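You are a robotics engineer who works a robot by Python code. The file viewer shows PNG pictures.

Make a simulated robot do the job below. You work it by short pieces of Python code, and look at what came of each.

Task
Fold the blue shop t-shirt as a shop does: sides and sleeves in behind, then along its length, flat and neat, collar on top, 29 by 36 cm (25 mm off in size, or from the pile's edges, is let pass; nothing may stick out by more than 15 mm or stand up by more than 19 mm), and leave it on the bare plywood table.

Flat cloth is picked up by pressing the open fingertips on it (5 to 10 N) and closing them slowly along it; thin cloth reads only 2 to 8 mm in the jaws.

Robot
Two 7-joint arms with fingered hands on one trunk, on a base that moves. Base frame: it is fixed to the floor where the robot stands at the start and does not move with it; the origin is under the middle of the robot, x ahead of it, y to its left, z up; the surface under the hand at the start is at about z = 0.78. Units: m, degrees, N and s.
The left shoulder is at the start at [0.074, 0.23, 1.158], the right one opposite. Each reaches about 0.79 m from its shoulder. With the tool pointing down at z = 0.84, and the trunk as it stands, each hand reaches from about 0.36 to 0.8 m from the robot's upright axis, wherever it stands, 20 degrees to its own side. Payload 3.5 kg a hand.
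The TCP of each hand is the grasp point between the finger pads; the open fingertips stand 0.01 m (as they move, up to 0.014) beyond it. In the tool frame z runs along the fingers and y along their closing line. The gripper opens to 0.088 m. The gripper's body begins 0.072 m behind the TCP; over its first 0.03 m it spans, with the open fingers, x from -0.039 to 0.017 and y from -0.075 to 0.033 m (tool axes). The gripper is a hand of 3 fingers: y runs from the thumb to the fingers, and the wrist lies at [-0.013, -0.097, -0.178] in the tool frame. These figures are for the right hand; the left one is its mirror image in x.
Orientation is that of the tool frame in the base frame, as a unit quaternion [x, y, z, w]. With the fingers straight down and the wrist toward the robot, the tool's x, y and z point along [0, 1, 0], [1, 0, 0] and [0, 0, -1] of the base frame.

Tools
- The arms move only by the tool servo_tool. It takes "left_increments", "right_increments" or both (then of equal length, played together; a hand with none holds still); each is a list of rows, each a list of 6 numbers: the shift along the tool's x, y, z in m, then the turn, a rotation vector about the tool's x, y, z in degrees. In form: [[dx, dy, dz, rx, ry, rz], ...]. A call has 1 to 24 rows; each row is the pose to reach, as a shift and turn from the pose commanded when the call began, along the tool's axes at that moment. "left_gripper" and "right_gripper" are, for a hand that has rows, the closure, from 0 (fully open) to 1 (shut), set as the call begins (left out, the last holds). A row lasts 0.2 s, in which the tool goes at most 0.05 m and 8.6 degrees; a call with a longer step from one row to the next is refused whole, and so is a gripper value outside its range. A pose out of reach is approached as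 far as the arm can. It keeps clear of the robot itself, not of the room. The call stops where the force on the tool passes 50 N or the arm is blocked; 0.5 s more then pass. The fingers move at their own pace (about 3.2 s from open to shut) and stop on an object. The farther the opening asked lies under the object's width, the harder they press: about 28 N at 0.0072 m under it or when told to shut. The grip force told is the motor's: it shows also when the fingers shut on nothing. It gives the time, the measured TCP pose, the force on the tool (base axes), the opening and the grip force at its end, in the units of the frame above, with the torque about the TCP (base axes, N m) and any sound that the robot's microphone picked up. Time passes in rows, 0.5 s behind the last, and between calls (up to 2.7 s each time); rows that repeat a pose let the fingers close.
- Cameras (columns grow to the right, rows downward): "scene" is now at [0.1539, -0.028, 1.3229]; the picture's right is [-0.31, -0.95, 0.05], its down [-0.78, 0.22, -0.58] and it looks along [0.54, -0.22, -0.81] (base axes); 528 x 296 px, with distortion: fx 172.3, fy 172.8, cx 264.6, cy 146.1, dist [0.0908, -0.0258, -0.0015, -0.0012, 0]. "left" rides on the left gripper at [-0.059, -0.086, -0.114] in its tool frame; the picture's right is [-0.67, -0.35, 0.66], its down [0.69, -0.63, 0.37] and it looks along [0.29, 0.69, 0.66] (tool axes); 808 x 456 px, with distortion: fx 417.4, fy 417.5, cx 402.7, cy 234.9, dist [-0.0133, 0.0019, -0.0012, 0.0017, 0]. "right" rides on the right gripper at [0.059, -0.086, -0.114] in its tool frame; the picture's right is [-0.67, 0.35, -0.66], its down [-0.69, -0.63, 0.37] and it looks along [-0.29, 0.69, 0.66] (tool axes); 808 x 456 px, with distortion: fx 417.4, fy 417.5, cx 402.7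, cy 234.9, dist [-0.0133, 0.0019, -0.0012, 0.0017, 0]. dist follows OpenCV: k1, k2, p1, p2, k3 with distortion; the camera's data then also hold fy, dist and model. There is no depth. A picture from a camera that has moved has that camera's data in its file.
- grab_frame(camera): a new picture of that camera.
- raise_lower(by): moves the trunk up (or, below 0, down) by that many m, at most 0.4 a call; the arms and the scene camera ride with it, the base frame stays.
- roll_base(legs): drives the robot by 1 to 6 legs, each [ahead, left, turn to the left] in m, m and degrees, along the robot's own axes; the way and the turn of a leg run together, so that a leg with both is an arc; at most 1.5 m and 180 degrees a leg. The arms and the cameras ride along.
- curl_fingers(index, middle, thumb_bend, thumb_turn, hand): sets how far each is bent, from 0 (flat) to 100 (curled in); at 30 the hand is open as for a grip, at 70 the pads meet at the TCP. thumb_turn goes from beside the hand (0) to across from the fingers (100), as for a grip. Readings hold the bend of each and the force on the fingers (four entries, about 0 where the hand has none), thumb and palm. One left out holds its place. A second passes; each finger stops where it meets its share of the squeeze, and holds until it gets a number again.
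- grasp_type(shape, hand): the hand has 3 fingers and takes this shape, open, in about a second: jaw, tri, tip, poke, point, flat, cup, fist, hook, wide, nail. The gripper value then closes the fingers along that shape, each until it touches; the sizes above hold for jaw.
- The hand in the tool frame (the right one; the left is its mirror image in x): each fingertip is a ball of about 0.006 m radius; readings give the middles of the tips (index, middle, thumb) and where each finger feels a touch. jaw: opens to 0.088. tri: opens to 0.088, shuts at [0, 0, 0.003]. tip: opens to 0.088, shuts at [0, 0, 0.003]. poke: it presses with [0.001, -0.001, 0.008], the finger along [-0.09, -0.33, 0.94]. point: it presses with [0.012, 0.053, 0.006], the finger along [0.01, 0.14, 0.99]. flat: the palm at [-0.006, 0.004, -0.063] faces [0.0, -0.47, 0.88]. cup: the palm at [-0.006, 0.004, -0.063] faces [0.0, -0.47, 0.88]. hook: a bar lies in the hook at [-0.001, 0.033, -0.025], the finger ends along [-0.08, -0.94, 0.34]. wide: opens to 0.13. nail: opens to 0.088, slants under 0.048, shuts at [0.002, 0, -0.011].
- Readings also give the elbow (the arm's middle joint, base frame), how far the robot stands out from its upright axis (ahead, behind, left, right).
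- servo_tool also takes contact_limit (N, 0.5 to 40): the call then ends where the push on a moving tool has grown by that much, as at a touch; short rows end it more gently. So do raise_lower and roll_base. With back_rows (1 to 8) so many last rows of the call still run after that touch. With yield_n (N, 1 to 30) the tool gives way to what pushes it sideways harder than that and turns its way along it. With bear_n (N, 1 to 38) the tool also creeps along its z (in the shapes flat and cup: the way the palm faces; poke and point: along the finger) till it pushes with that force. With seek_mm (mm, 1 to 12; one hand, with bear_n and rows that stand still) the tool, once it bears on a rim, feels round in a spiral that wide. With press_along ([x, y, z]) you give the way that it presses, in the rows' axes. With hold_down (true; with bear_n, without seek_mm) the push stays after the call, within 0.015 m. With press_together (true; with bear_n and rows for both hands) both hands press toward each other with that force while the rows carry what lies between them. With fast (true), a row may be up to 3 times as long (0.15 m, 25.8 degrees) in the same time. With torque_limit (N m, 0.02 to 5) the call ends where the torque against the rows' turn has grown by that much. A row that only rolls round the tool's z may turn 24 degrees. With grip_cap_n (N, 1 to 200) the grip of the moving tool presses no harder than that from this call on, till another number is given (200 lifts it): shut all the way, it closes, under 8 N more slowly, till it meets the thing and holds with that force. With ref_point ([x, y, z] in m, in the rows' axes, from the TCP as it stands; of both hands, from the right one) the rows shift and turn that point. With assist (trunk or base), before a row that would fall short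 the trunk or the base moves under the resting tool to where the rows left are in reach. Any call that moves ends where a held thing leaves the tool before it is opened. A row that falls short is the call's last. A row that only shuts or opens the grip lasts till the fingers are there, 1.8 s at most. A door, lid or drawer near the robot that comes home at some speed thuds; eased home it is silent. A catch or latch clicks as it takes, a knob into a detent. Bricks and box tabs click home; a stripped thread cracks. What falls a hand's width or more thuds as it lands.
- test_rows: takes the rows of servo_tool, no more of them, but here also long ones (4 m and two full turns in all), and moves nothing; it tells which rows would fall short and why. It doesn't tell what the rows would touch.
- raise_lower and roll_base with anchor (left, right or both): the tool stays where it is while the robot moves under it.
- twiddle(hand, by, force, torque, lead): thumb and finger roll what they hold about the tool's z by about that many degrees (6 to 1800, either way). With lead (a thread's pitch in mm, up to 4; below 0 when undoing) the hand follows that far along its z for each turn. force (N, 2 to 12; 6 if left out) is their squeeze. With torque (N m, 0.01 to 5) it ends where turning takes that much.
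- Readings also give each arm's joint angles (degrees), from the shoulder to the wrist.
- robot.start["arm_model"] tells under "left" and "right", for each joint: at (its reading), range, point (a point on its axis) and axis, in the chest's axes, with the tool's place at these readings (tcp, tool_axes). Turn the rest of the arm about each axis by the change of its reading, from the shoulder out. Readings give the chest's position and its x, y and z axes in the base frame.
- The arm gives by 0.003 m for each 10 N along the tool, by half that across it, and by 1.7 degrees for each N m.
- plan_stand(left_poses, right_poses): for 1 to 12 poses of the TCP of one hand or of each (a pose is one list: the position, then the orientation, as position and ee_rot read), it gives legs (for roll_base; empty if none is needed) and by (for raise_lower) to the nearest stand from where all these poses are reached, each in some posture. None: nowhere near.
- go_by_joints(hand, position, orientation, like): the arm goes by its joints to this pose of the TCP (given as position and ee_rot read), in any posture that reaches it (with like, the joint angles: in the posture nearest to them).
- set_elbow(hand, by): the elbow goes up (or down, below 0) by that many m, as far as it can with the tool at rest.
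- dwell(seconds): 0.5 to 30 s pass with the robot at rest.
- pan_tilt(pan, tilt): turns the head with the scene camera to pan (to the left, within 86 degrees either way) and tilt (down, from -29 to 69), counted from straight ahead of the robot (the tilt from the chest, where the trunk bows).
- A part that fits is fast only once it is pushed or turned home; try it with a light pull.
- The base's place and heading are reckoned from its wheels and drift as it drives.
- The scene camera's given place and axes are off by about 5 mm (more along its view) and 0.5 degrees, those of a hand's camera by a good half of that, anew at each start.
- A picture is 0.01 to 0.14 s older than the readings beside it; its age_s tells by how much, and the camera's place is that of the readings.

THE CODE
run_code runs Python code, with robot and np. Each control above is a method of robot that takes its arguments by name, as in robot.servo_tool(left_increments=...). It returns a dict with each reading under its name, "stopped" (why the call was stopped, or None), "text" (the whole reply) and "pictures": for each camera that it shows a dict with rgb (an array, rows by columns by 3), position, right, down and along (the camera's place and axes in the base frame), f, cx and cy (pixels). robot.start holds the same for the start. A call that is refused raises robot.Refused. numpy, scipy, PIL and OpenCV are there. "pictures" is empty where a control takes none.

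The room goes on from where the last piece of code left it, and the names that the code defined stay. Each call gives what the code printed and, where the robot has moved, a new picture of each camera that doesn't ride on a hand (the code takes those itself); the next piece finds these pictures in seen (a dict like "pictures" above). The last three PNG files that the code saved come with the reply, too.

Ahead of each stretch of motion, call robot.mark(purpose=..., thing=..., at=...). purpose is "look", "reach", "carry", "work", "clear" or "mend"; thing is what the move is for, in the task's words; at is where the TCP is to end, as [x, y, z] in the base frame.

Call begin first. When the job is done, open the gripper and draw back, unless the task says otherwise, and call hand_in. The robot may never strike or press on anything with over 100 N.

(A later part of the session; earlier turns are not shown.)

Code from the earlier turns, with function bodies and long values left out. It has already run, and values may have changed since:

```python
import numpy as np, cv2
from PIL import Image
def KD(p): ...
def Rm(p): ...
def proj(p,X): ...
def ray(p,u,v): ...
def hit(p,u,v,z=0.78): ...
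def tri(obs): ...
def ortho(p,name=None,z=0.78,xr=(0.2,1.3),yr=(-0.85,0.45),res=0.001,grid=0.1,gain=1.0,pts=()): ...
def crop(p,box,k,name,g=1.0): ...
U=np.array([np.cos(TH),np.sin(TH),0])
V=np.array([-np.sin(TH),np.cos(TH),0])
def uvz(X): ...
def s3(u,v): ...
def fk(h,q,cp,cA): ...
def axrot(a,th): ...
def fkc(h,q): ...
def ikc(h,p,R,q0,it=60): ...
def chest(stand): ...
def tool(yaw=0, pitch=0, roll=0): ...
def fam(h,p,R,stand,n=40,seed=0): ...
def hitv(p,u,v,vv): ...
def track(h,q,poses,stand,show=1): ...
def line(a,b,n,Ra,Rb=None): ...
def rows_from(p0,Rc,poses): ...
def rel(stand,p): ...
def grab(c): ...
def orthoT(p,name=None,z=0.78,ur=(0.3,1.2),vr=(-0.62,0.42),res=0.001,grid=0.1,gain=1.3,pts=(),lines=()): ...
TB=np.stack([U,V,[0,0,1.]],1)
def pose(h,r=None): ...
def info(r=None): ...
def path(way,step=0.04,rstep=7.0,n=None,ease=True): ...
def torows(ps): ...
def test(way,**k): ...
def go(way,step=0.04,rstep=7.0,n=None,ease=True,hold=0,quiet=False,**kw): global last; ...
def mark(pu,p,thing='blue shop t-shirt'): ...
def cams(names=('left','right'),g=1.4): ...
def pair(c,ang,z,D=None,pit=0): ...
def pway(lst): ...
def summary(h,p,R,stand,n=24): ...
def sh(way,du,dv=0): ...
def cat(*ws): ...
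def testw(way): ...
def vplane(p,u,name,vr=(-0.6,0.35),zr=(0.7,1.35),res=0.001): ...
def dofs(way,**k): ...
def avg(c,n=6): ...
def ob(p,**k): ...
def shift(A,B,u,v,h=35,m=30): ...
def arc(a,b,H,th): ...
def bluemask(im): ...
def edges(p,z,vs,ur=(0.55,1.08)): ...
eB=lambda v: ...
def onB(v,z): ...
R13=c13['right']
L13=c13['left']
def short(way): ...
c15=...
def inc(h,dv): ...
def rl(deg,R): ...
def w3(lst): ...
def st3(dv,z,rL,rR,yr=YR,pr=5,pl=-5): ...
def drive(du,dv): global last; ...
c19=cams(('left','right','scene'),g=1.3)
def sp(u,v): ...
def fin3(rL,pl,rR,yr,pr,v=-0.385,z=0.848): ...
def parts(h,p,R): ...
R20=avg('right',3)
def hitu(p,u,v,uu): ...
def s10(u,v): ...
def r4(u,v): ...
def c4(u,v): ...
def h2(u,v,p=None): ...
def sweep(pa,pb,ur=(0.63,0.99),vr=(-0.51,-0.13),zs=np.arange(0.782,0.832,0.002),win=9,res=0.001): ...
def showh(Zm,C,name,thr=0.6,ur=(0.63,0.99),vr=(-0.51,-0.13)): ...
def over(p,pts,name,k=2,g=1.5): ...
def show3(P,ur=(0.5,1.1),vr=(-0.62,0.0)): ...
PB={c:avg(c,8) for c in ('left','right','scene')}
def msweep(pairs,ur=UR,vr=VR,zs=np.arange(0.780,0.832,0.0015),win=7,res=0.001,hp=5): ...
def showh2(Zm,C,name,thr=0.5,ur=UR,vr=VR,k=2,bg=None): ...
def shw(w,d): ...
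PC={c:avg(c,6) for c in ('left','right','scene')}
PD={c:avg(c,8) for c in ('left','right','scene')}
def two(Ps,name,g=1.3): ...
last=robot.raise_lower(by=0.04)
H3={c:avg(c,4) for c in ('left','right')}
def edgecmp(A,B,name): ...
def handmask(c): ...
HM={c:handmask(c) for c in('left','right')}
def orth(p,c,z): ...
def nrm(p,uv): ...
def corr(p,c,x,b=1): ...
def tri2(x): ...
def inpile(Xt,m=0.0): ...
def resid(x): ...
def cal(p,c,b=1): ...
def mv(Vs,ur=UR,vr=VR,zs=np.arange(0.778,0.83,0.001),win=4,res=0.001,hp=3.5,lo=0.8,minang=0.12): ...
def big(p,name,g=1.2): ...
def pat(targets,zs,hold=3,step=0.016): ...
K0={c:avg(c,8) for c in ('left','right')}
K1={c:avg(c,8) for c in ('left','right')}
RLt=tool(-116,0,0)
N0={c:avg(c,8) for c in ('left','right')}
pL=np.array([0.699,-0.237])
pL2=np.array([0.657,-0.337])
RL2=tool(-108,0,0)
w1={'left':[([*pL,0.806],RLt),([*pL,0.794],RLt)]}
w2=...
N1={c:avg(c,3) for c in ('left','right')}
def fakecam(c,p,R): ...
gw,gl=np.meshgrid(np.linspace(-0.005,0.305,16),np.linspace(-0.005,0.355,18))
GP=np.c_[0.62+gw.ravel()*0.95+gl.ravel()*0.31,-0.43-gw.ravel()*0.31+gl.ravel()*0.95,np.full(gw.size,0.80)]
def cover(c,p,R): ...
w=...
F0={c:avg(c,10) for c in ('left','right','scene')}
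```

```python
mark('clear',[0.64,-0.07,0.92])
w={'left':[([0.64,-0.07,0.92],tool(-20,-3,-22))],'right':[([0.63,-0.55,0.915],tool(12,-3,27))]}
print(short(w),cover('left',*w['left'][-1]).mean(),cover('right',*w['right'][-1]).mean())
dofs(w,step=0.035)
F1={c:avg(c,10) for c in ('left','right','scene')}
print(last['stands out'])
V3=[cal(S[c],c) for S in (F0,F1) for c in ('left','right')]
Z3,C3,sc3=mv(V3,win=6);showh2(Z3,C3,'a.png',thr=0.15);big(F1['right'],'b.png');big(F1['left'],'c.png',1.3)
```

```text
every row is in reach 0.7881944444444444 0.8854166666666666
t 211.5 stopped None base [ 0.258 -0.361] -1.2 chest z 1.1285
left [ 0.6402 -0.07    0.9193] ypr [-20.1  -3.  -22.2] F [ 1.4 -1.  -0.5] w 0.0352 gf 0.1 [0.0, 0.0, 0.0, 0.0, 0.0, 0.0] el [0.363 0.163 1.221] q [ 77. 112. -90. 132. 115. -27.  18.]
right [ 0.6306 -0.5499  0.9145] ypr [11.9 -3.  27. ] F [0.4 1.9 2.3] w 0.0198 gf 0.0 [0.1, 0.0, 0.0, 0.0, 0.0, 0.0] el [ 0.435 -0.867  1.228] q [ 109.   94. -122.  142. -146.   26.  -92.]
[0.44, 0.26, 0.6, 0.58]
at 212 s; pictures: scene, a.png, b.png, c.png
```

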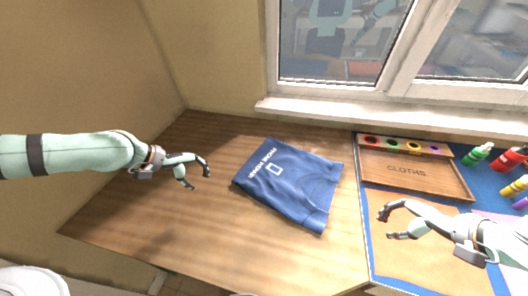

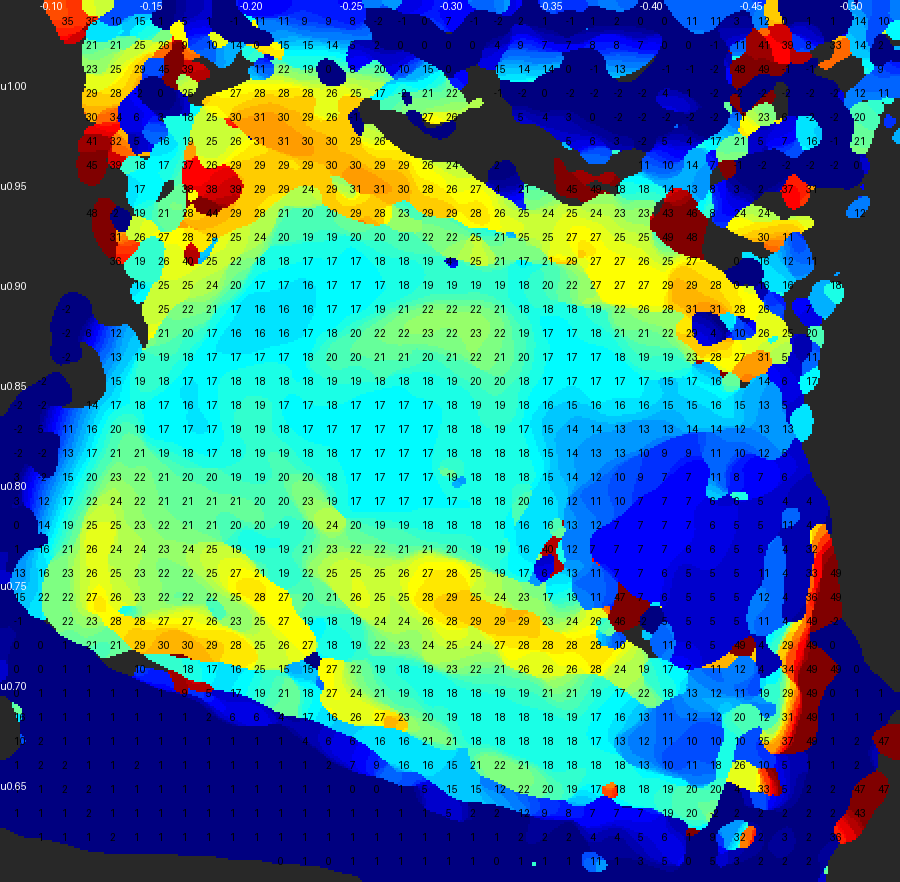

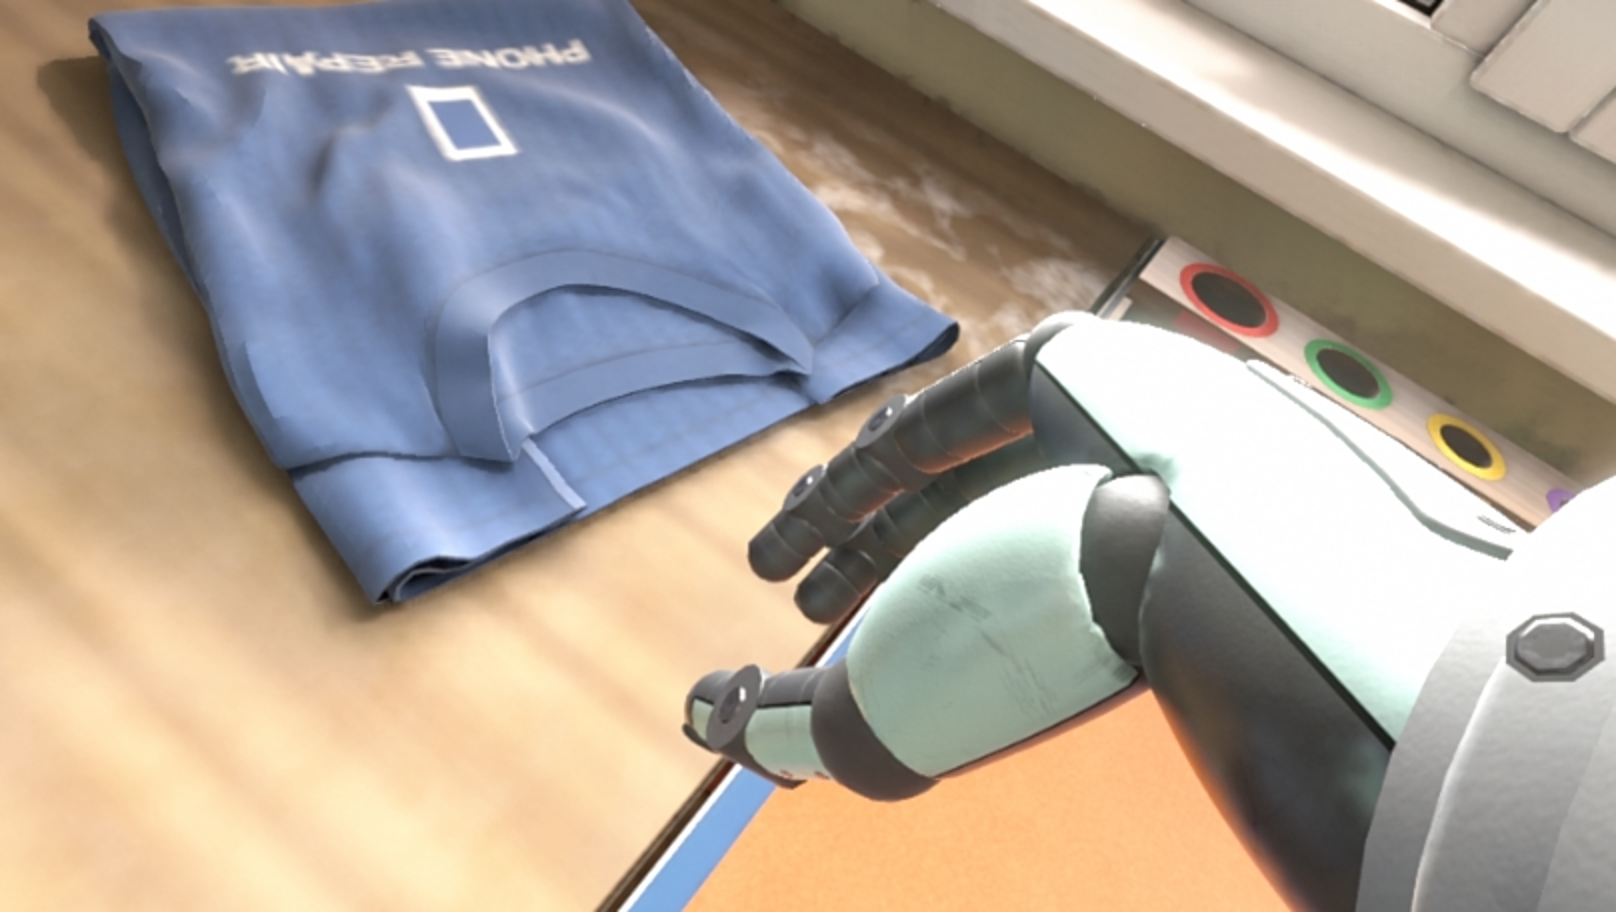

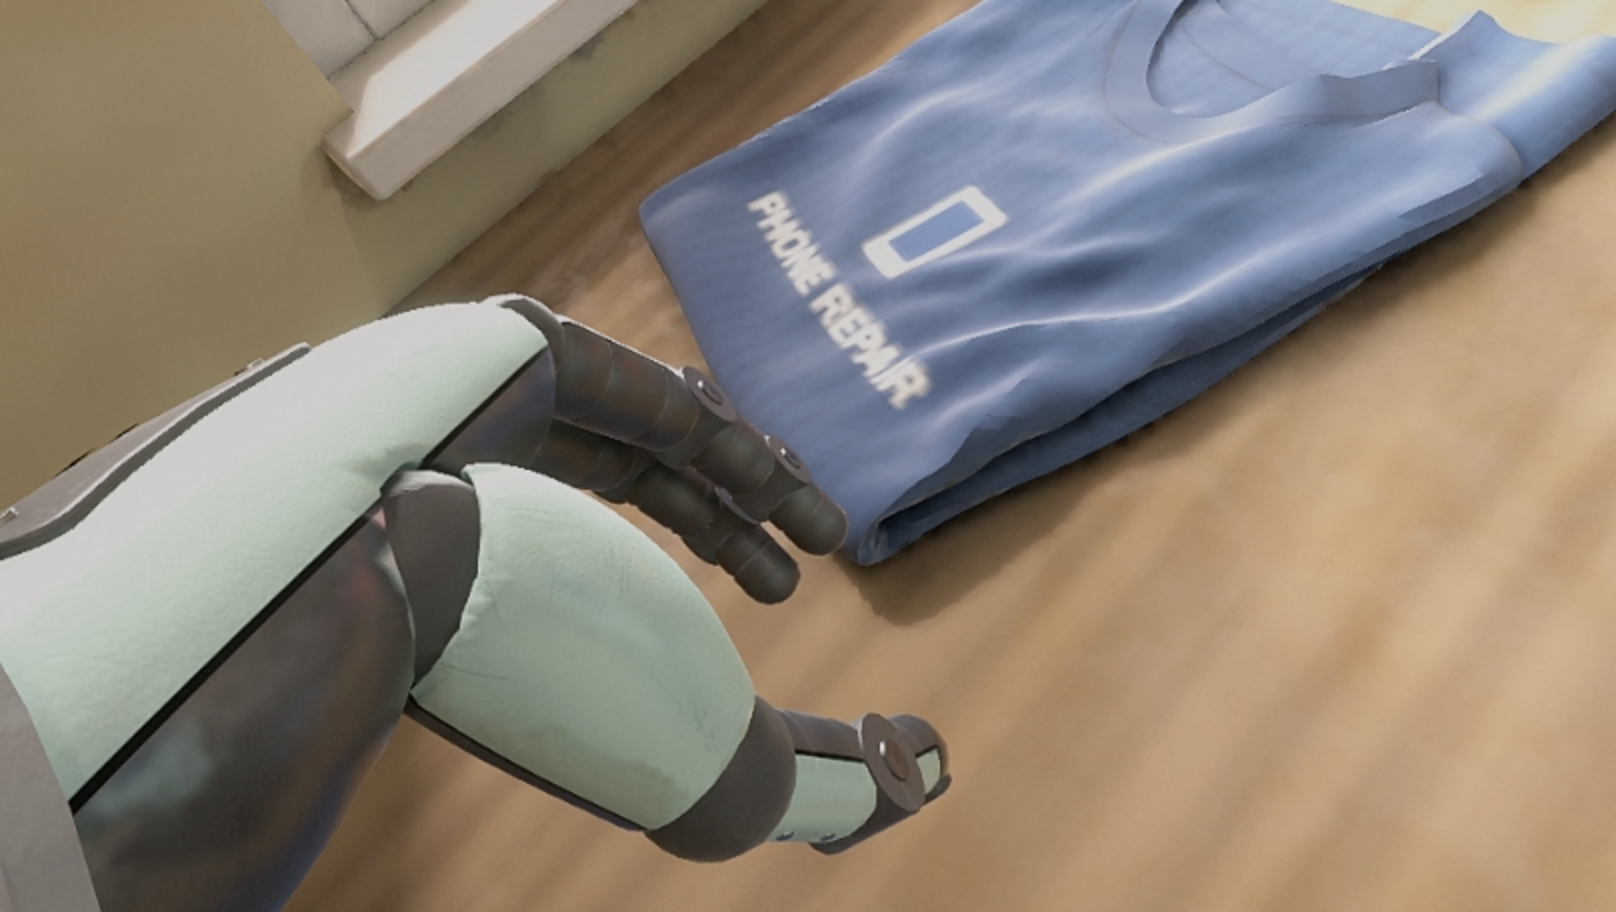

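```python
a0,b0,a1,b1=V3  # F0 left, F0 right, F1 left, F1 right
n0=cal(N0['right'],'right')
T={}
for nm,obs in dict(nh=[(b0,82,665),(b1,378,602)],fh=[(b1,958,325),(n0,1061,825)],nc=[(a0,1097,785),(a1,866,562)],fc=[(b0,780,95),(a1,641,208)],
    ncp=[(b0,346,547),(b1,514,461),(a0,1352,38)],fcp=[(b1,810,373),(a0,1055,19)],ns=[(b0,108,478),(b1,288,470)],flapn=[(b0,401,630),(b1,584,508),(a1,1481,11)],flapf=[(b1,818,403),(a0,1077,5)]).items():
    X,e=tri([(p,x/2-.25,y/2-.25) for p,x,y in obs]);T[nm]=np.array(uvz(X));print(nm,uvz(X),np.round(e,4))
d=lambda a,b:round(float(np.linalg.norm((T[a]-T[b])[:2])),3)
print('hem',d('nh','fh'),'crease',d('nc','fc'),'near',d('nh','nc'),'far',d('fh','fc'),'diag',d('nh','fc'),d('nc','fh'))
# outline by carving: a point of the plane z belongs to the pile if every view that sees it sees cloth there
ur=(0.56,1.08);vr=(-0.56,-0.04);res=0.001
us=np.arange(ur[1],ur[0],-res);vs=np.arange(vr[1],vr[0],-res);Vv,Uu=np.meshgrid(vs,us)
Vs=V3+[n0,cal(K1['right'],'right'),cal(K0['right'],'right')]
occ=np.zeros(Uu.shape,bool)
for z in np.arange(0.783,0.806,0.002):
    X=Uu.reshape(-1,1)*U+Vv.reshape(-1,1)*V+np.array([0,0,z]);ok=np.ones(Uu.shape,bool);cnt=np.zeros(Uu.shape)
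    for p in Vs:
        im=p['rgb'].astype(np.float32);tb=((im[...,0]>im[...,2]*1.12)).astype(np.uint8)
        tb=cv2.morphologyEx(tb,cv2.MORPH_OPEN,np.ones((3,3)))
        n,lab,st,_=cv2.connectedComponentsWithStats(tb);tb=(st[lab,4]>3000)&(tb>0)
        uv=np.nan_to_num(proj(p,X),nan=-10).astype(np.float32);mx=uv[:,0].reshape(Uu.shape);my=uv[:,1].reshape(Uu.shape)
        m=cv2.remap(HM[p['cam']],mx,my,cv2.INTER_NEAREST)>0;t=cv2.remap(tb.astype(np.uint8),mx,my,cv2.INTER_NEAREST)>0
        ok&=~(m&t);cnt+=m
    occ|=ok&(cnt>=2)
n,lab,st,_=cv2.connectedComponentsWithStats(cv2.morphologyEx(occ.astype(np.uint8),cv2.MORPH_OPEN,np.ones((5,5))));k=lab[260,270];o=(lab==k).astype(np.uint8)
rc=cv2.minAreaRect(cv2.findNonZero(o));print(rc,o.sum()/(rc[1][0]*rc[1][1]))
im=orthoT(F1['scene'],None,z=0.797,ur=ur,vr=vr,res=res).copy();im[cv2.morphologyEx(o,cv2.MORPH_GRADIENT,np.ones((2,2)))>0]=(255,0,0)
cv2.polylines(im,[cv2.boxPoints(rc).round().astype(np.int32)],True,(0,255,0))
for q in T.values(): cv2.circle(im,(int((vr[1]-q[1])/res),int((ur[1]-q[0])/res)),2,(255,255,0),-1)
Image.fromarray(im).resize((1040,1040),Image.BICUBIC).save('a.png')
```

```text
nh [ 0.621 -0.434  0.793] [0.0001 0.0001]
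fh [ 0.904 -0.507  0.795] [0.0002 0.0002]
nc [ 0.726 -0.11   0.792] [0.0001 0.0001]
fc [ 0.987 -0.193  0.805] [0.0011 0.0011]
ncp [ 0.688 -0.423  0.795] [0.0004 0.0008 0.0008]
fcp [ 0.816 -0.473  0.792] [0.0006 0.0006]
ns [ 0.634 -0.374  0.793] [0.0005 0.0005]
flapn [ 0.69  -0.456  0.796] [0.0033 0.0008 0.0033]
flapf [ 0.807 -0.485  0.79 ] [0.0005 0.0005]
hem 0.292 crease 0.274 near 0.341 far 0.325 diag 0.438 0.435
((253.47308349609375, 264.7653503417969), (388.448974609375, 309.426025390625), 15.255120277404785) 0.8815584881925269
at 212 s; pictures: a.png
```

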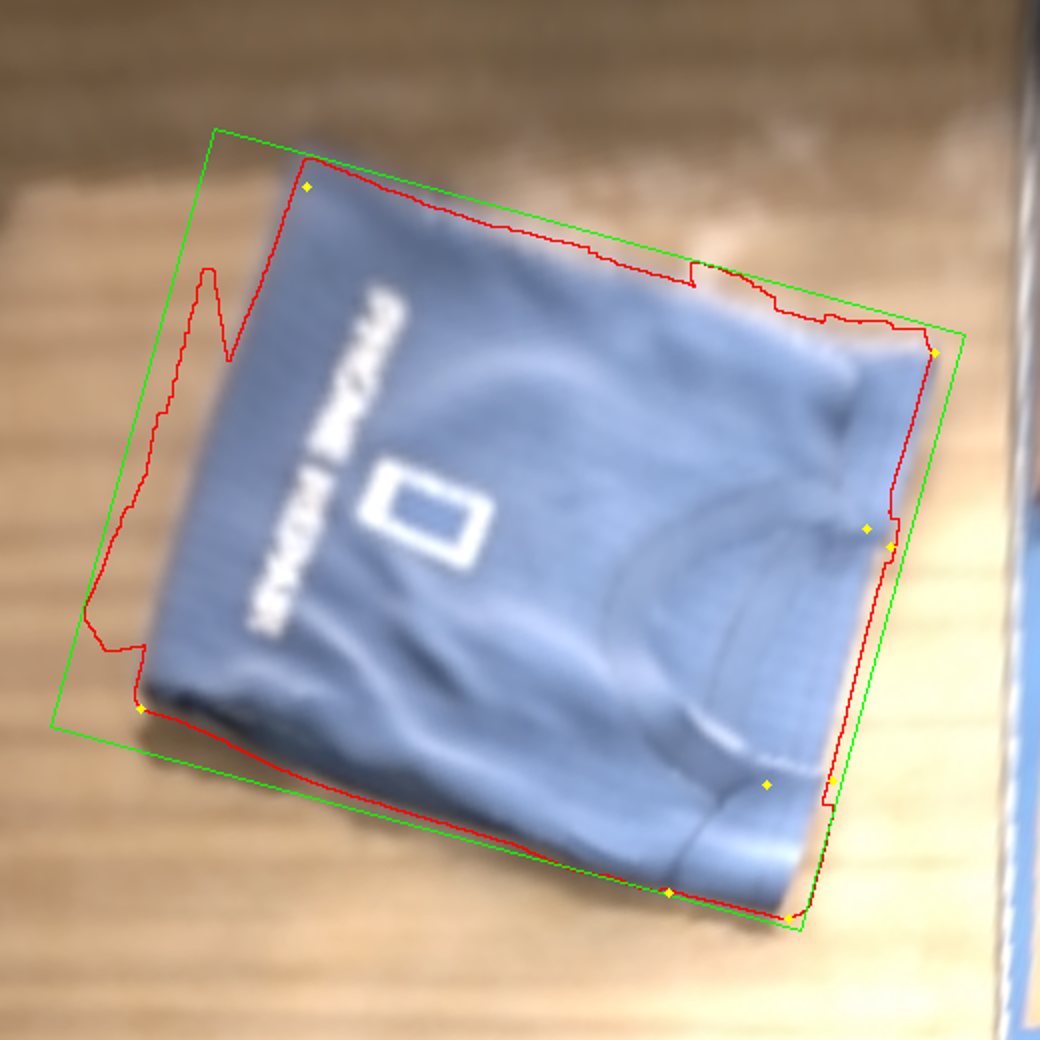

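```python
def side(ps,z,ur,vr,name,res=0.0006,gain=1.3):
    ims=[]
    for p in ps:
        orthoT(p,'t.png',z=z,ur=ur,vr=vr,res=res,grid=0.02,gain=gain);ims.append(Image.open('t.png').copy())
    I=Image.new('RGB',(sum(i.width for i in ims),ims[0].height));x=0
    for i in ims: I.paste(i,(x,0));x+=i.width
    I.save(name)
side([cal(L13,'left'),cal(c15['left'],'left'),cal(c15['right'],'right')],0.786,(0.62,1.0),(0.02,0.28),'a.png')
side([cal(R13,'right'),cal(c19['right'],'right'),cal(R20,'right')],0.783,(0.62,1.0),(-0.56,-0.34),'b.png',gain=1.0)
side([a0,a1,b1],0.792,(0.68,1.04),(-0.26,-0.06),'c.png',res=0.0005)
```

```text
at 212 s; pictures: b.png, t.png, c.png
```

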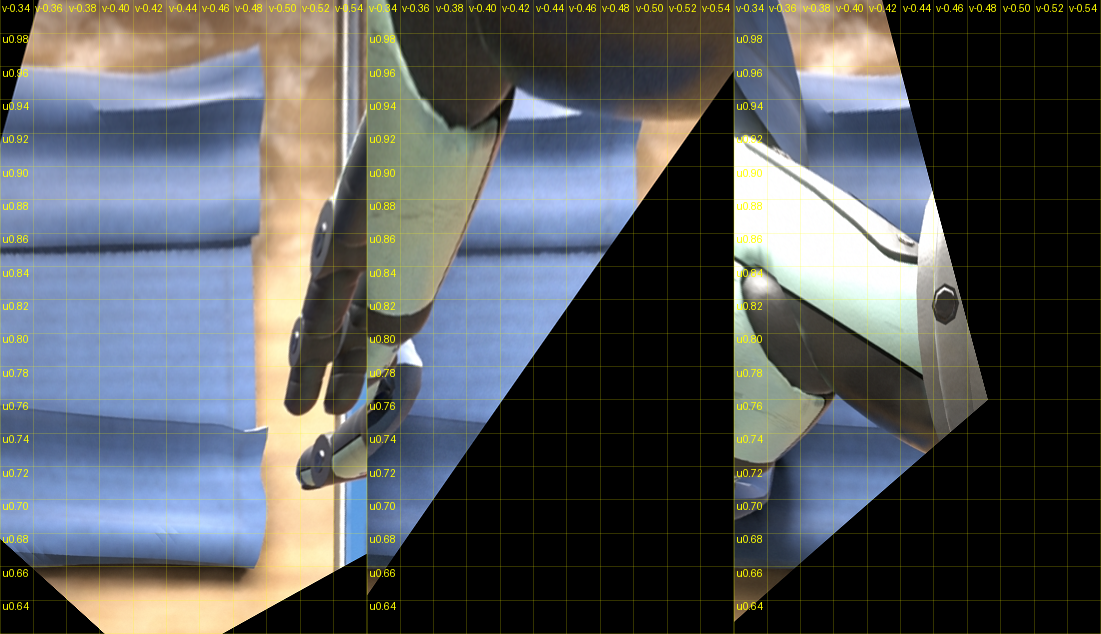

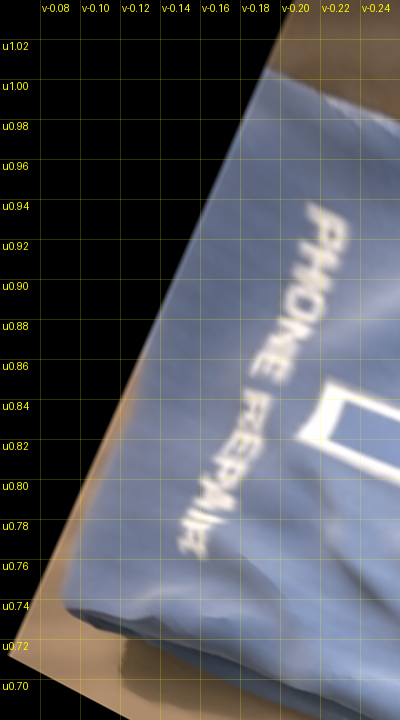

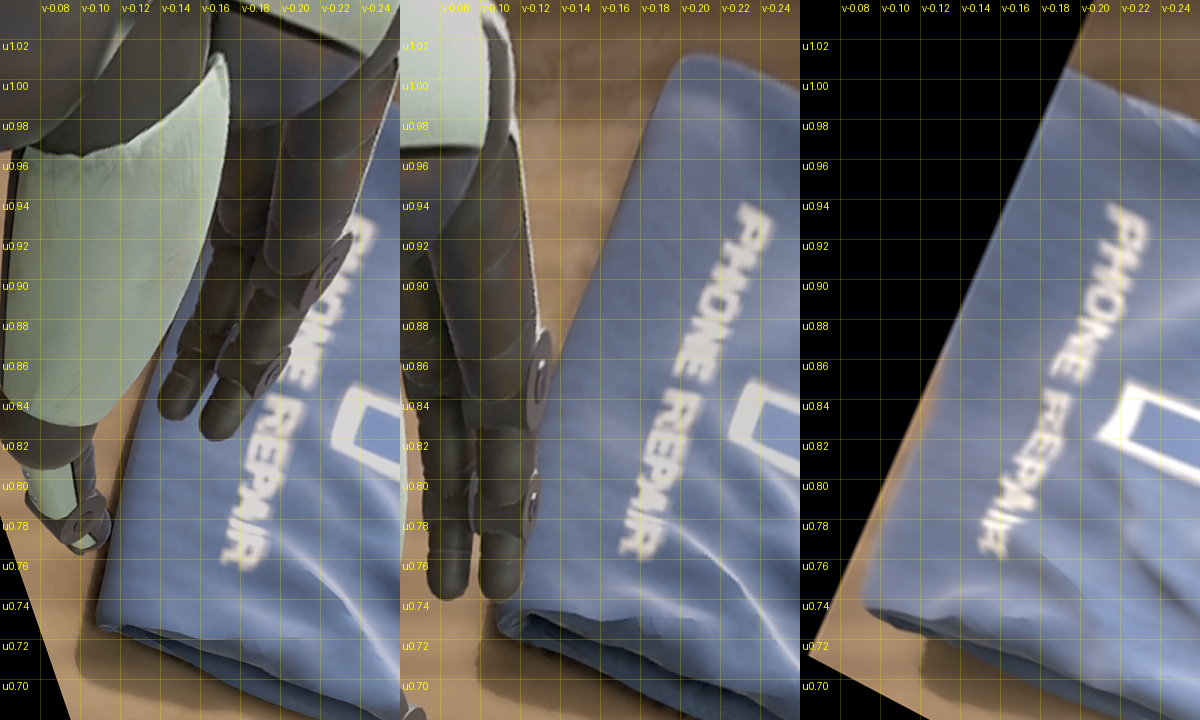

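View a.png

```text
The path a.png is not an absolute path, it should start with `/`. Maybe you meant /a.png?
```

```python
Image.open('a.png').save('b.png')
# crease and hem lines from silhouettes
def line_pts(p,z,ws,l0,l1):
    out=[]
    for w_ in ws:
        ls=np.arange(l0,l1,0.0005*np.sign(l1-l0))
        Q=np.c_[O_[0]+w_*Wd[0]+ls*Ld[0],O_[1]+w_*Wd[1]+ls*Ld[1],np.full(len(ls),z)]
        uv=np.nan_to_num(proj(p,Q@TB.T),nan=-10).astype(np.float32)
        c=cv2.remap(p['rgb'],uv[:,:1],uv[:,1:],cv2.INTER_LINEAR)[:,0].astype(float);m=cv2.remap(HM[p['cam']],uv[:,:1],uv[:,1:],cv2.INTER_NEAREST)[:,0]
        r=c[:,2]/(c[:,0]+1);i=np.argmax(r<1.02)
        out.append(round(float(ls[i]),3) if m[max(i-3,0):i+4].all() and i>0 else None)
    return out
ang=np.radians(16);Wd=np.array([np.cos(ang),-np.sin(ang)]);Ld=np.array([np.sin(ang),np.cos(ang)]);O_=np.array([0.621,-0.434])
ws=np.arange(0.02,0.29,0.03);print(ws.round(2))
for nm,p in [('a0',a0),('a1',a1),('PCl',cal(PC['left'],'left')),('PDl',cal(PD['left'],'left')),('H3l',cal(H3['left'],'left')),('PBl',cal(PB['left'],'left',0))]:
    print(nm,uvz(p['position']),line_pts(p,0.791,ws,0.30,0.40))
for nm,p in [('b0',b0),('b1',b1),('n0',n0),('K1',cal(K1['right'],'right'))]:
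    print(nm,uvz(p['position']),line_pts(p,0.783,ws,0.02,-0.05))
for k,q in T.items(): print(k,round((q[:2]-O_)@Wd,3),round((q[:2]-O_)@Ld,3))
```

```text
[0.02 0.05 0.08 0.11 0.14 0.17 0.2  0.23 0.26]
a0 [ 0.698 -0.054  1.023] [0.344, None, None, None, None, None, None, None, None]
a1 [ 0.567 -0.055  1.047] [None, None, None, None, None, None, 0.344, 0.341, 0.339]
PCl [ 0.63  -0.079  1.011] [0.338, 0.342, 0.347, 0.349, 0.348, 0.346, 0.344, 0.341, 0.339]
PDl [ 0.735 -0.096  0.976] [None, None, 0.347, 0.349, 0.348, 0.347, 0.344, 0.341, None]
H3l [ 0.872 -0.125  0.912] [None, None, None, None, None, None, 0.343, 0.34, 0.338]
PBl [ 0.587 -0.234  1.01 ] [None, None, None, None, None, None, None, None, None]
b0 [ 0.67  -0.588  1.033] [0.001, 0.002, 0.002, 0.003, 0.004, 0.005, None, None, None]
b1 [ 0.553 -0.565  1.051] [0.002, 0.002, 0.002, 0.003, 0.004, 0.005, None, None, None]
n0 [ 0.605 -0.509  1.009] [0.0, 0.001, 0.002, 0.003, None, None, None, None, None]
K1 [ 0.699 -0.471  1.021] [None, None, 0.002, 0.003, 0.003, 0.004, 0.002, None, None]
nh 0.0 0.0
fh 0.292 0.008
nc 0.012 0.34
fc 0.285 0.333
ncp 0.061 0.029
fcp 0.198 0.016
ns -0.004 0.061
flapn 0.072 -0.002
flapf 0.193 0.002
at 212 s; pictures: b.png
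```

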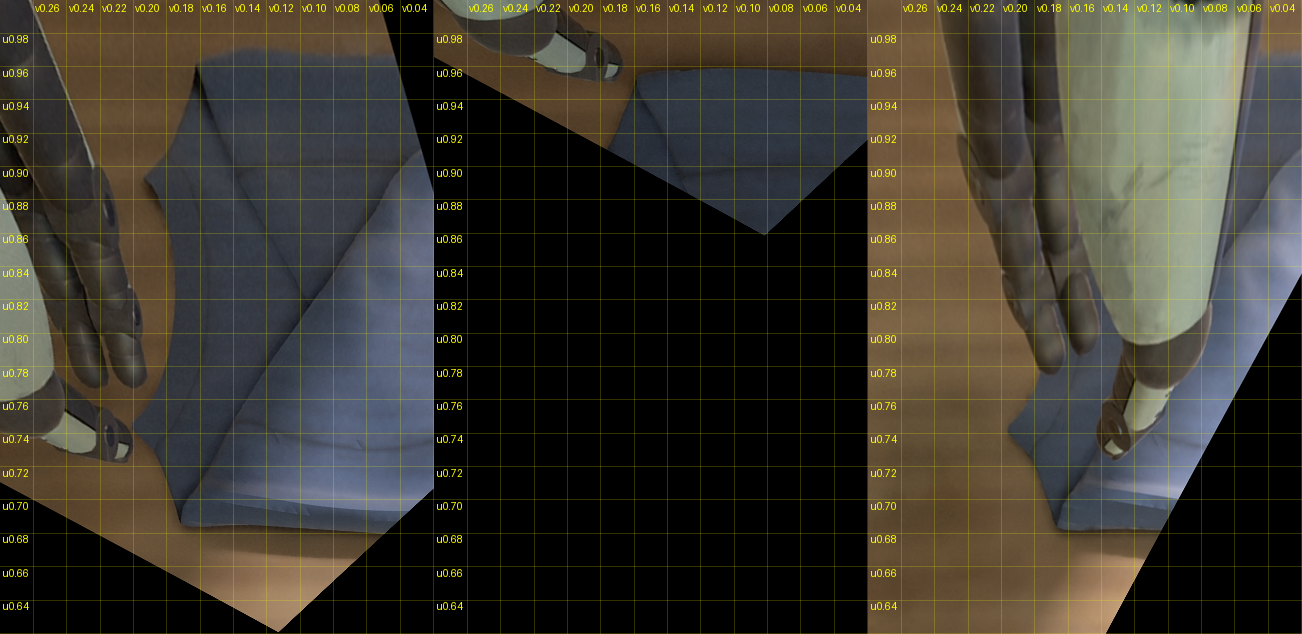

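```python
def wl(w_,l_): return O_+w_*Wd+l_*Ld
pin=wl(0.085,0.331);pin2=wl(0.215,0.327);s0=wl(0.036,0.09);s1=wl(0.036,0.073)
print(pin,pin2,s0,s1)
RLp=tool(-16,0,0)
for yaw,pit in [(-10,0),(0,0),(10,0),(25,0)]:
    RRs=tool(yaw,pit,0)
    w={'left':[([0.72,-0.115,0.88],tool(-17,-1,-8)),([*pin,0.835],RLp),([*pin,0.794],RLp),([*pin,0.794],RLp),([*pin2,0.84],RLp),([*pin2,0.794],RLp)],
       'right':[([0.66,-0.44,0.88],tool(yaw/2+6,-1,10)),([*s0,0.835],RRs),([*s0,0.7995],RRs),([*s1,0.7995],RRs),([*s1,0.83],RRs),([0.66,-0.44,0.88],tool(yaw/2+6,-1,10))]}
    print(yaw,short(w))
print(parts('left',[*pin,0.794],RLp),parts('right',[*s0,0.8],tool(0)))
```

```text
[ 0.79394321 -0.13925155] [ 0.91780468 -0.17892946] [ 0.68041278 -0.35740939] [ 0.67572695 -0.37375084]
-10 right hand would fall short: row 1, 2, 3, 4 (row 1: joint 5 at its end (1 is at the shoulder); short by 0.036 m and 6.0 degrees
0 right hand would fall short: row 1 (row 1: joint 5 at its end (1 is at the shoulder); short by 0.021 m and 3.0 degrees
10 every row is in reach
25 right hand would fall short: row 3, 4, 5 (row 3: joint 5 at its end (1 is at the shoulder); short by 0.009 m and 0.0 degrees
{'cam': [0.695, -0.172, 0.908], 'wrist': [0.704, -0.1, 0.972], 'j6': [0.673, -0.091, 1.016], 'knuck': [0.836, -0.172, 0.854], 'knuck2': [0.785, -0.096, 0.884], 'th': [0.765, -0.131, 0.791], 'fi': [0.825, -0.139, 0.791]} {'cam': [0.594, -0.298, 0.914], 'wrist': [0.583, -0.37, 0.978], 'j6': [0.55, -0.37, 1.022], 'knuck': [0.73, -0.337, 0.86], 'knuck2': [0.66, -0.396, 0.89], 'th': [0.65, -0.357, 0.797], 'fi': [0.71, -0.366, 0.797]}
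at 212 s; pictures: scene
```

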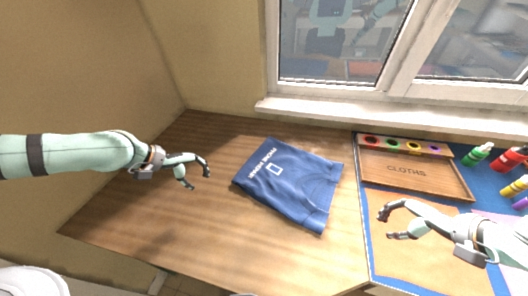

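```python
s0=wl(0.044,0.086);s1=wl(0.044,0.069);RRs=tool(66,0,0)
w={'left':[([0.73,-0.115,0.875],tool(-17,-1,-8)),([*pin,0.83],RLp),([*pin,0.806],RLp),([*pin,0.7935],RLp)],
   'right':[([0.66,-0.46,0.885],tool(40,-1,13)),([*(s0+[0,-0.015]),0.85],tool(62,0,2)),([*s0,0.832],RRs),([*s0,0.822],RRs)]}
st={'left':[([*pin,0.7935],RLp)]*3,'right':[([*s0,0.7995],RRs),([*s1,0.7995],RRs),([*s1,0.83],RRs)]}
print(short(cat(w,st)))
mark('work',[*s1,0.7995])
dofs(w,step=0.03,rstep=7.5,left_gripper=0.5)
G0={c:avg(c,4) for c in ('left','right')}
big(G0['right'],'a.png');big(G0['left'],'b.png',1.3)
```

```text
every row is in reach
t 214.2 stopped None base [ 0.258 -0.361] -1.2 chest z 1.1298
left [ 0.7937 -0.1387  0.7961] ypr [-16.1  -0.1   0.2] F [1.4 0.1 7.2] w 0.0424 gf 0.0 [0.0, 0.0, 0.1, 0.0, 0.0, 0.0] el [0.541 0.098 1.107] q [ 72.  69. -86. 107.  53. -48.  78.]
right [ 0.6866 -0.3625  0.8229] ypr [65.7  0.1 -0.2] F [-0.4 -0.  -0.3] w 0.0198 gf 0.0 [0.0, 0.0, 0.1, 0.0, 0.0, 0.0] el [ 0.622 -0.665  1.197] q [ 108.   40. -118.  112. -146.   22. -119.]
at 214 s; pictures: scene, a.png, b.png
```

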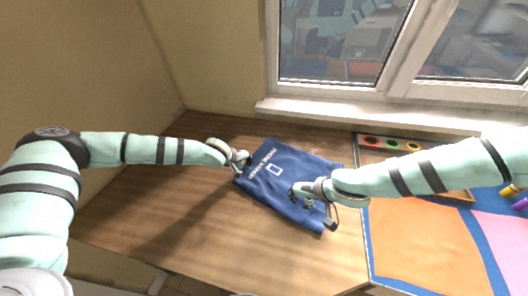

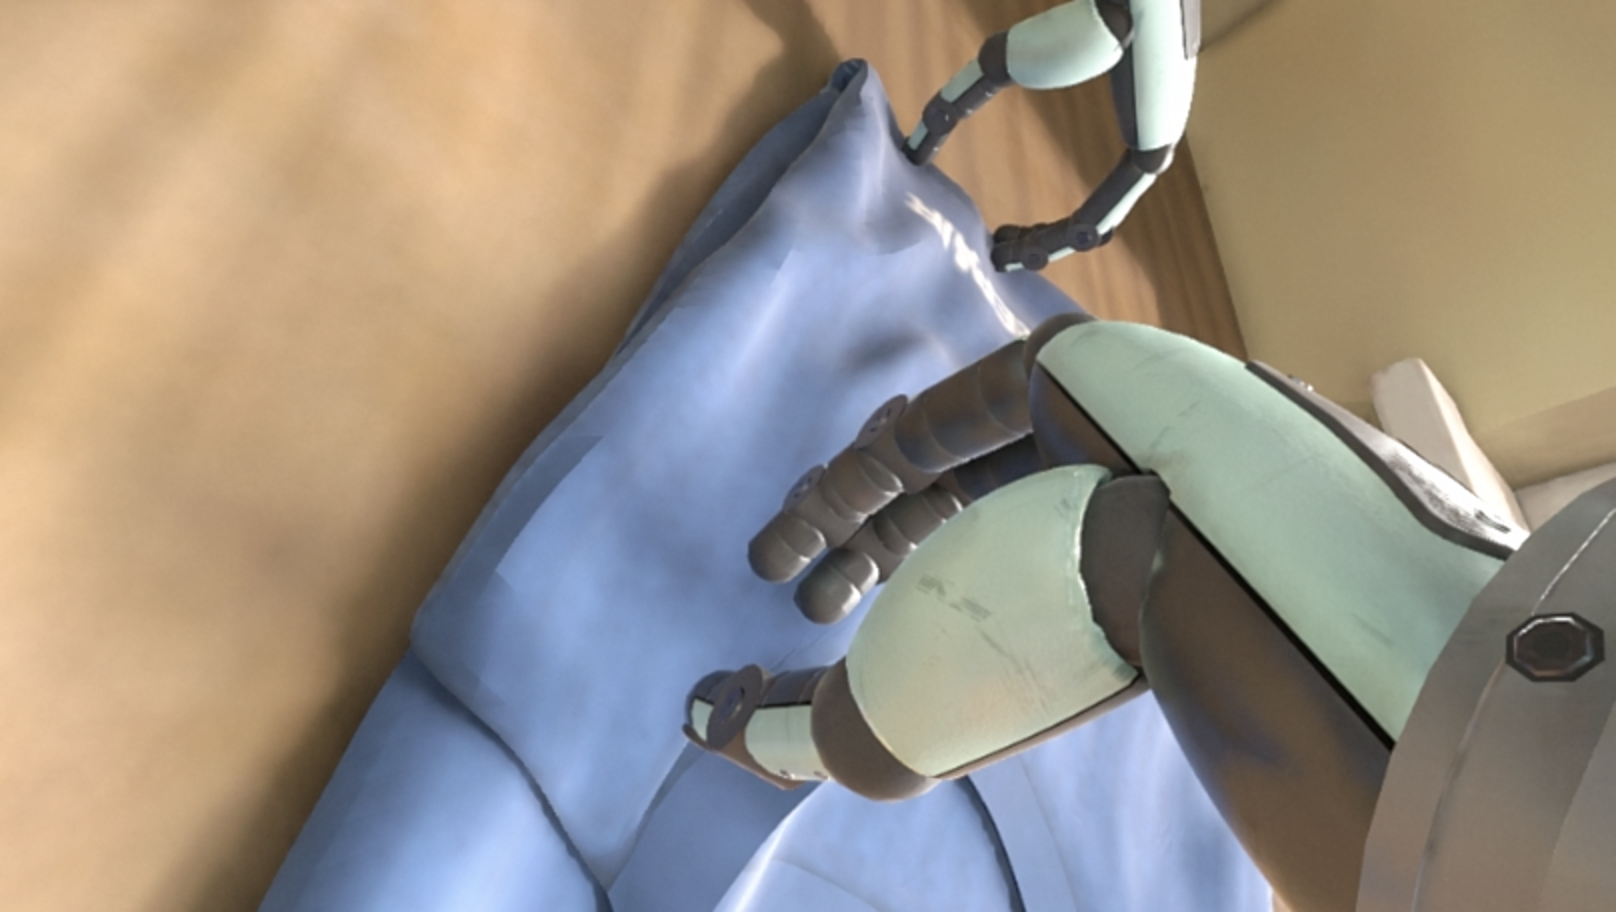

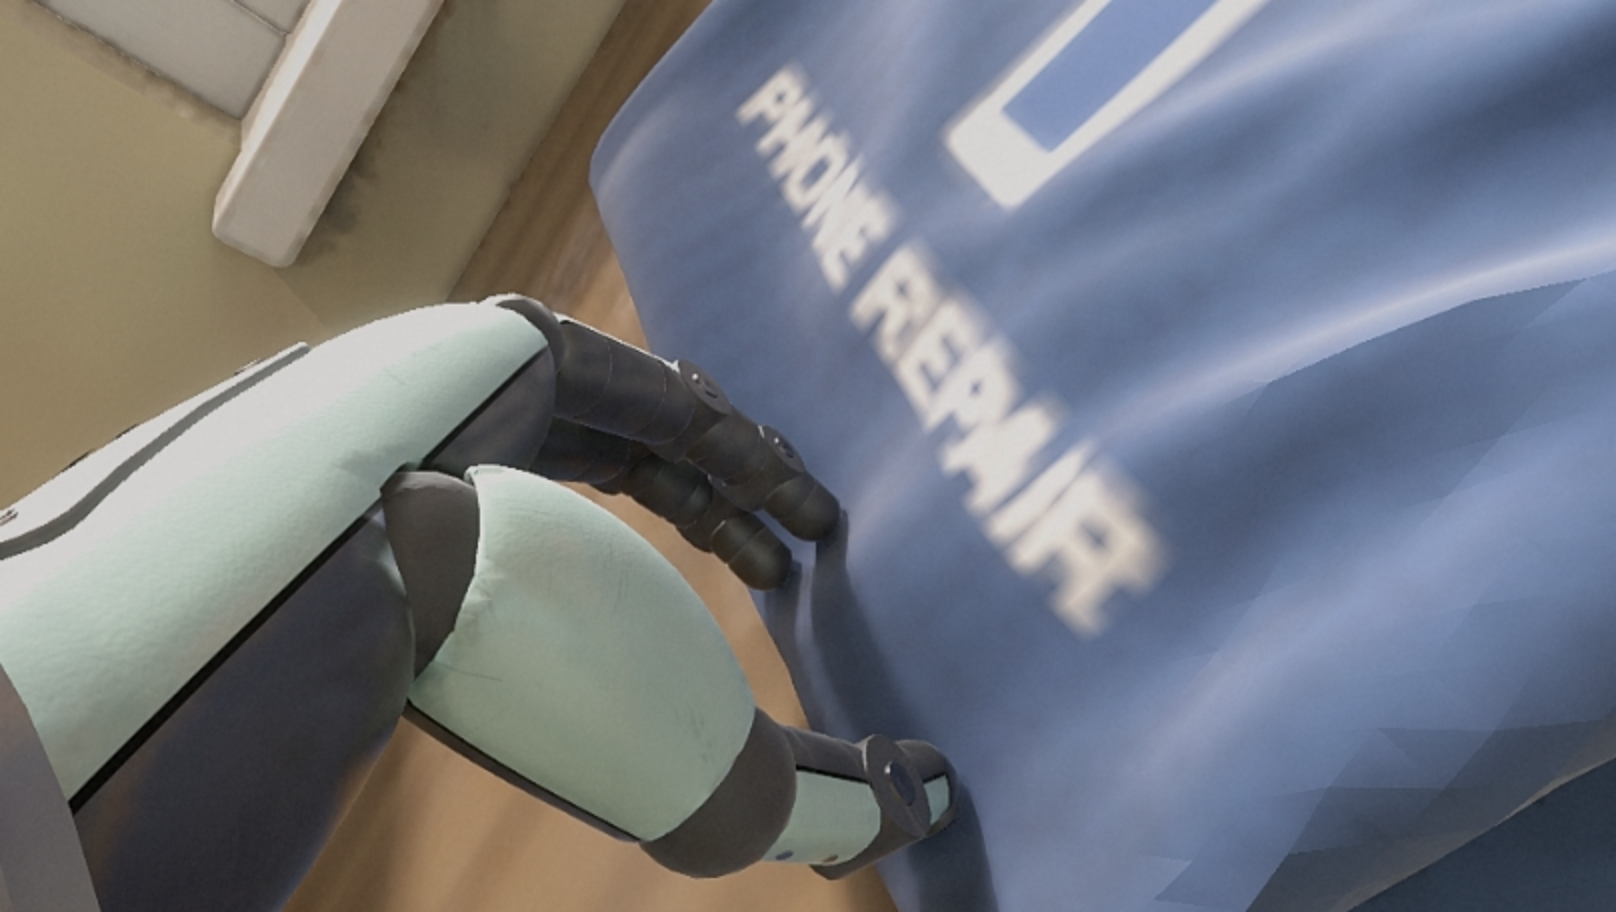

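```python
dofs({'right':[([*s0,0.808],RRs),([*s0,0.7995],RRs),([*((s0+s1)/2),0.7995],RRs),([*s1,0.7995],RRs)]},step=0.006)
G1={c:avg(c,3) for c in ('left','right')}
dofs({'right':[([*s1,0.818],RRs),([0.68,-0.42,0.852],tool(64,3,0))]},step=0.018)
G2={c:avg(c,6) for c in ('left','right')}
two([G1],'a.png');big(G2['right'],'b.png');big(G2['left'],'c.png',1.3)
```

```text
t 216.5 stopped None base [ 0.258 -0.361] -1.2 chest z 1.13
left [ 0.7937 -0.1381  0.7957] ypr [-16.1  -0.1   0.2] F [0.  1.3 6.1] w 0.0442 gf 0.1 [0.1, 0.0, 0.0, 0.0, 0.0, 0.1] el [0.541 0.098 1.108] q [ 72.  69. -87. 107.  53. -48.  78.]
right [ 0.6825 -0.3796  0.7997] ypr [66.2  0.  -0.1] F [0.9 1.9 3. ] w 0.0204 gf 0.1 [0.1, 0.1, 0.1, 0.1, 0.0, 0.0] el [ 0.62  -0.688  1.169] q [ 101.   42. -116.  112. -148.   23. -124.]
t 218.3 stopped None base [ 0.258 -0.361] -1.2 chest z 1.1293
left [ 0.794  -0.1386  0.7959] ypr [-16.1  -0.1   0.2] F [1.4 0.  6.6] w 0.044 gf 0.0 [0.0, 0.2, 0.0, 0.1, 0.1, 0.0] el [0.541 0.098 1.107] q [ 72.  69. -86. 107.  53. -48.  78.]
right [ 0.6798 -0.4206  0.8513] ypr [64.3  3.1  0.4] F [-0.8  0.4  0. ] w 0.0194 gf 0.0 [0.0, 0.0, 0.0, 0.0, 0.0, 0.1] el [ 0.59  -0.742  1.204] q [ 105.   56. -116.  121. -144.   21. -129.]
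at 218 s; pictures: scene, a.png, b.png, c.png
```

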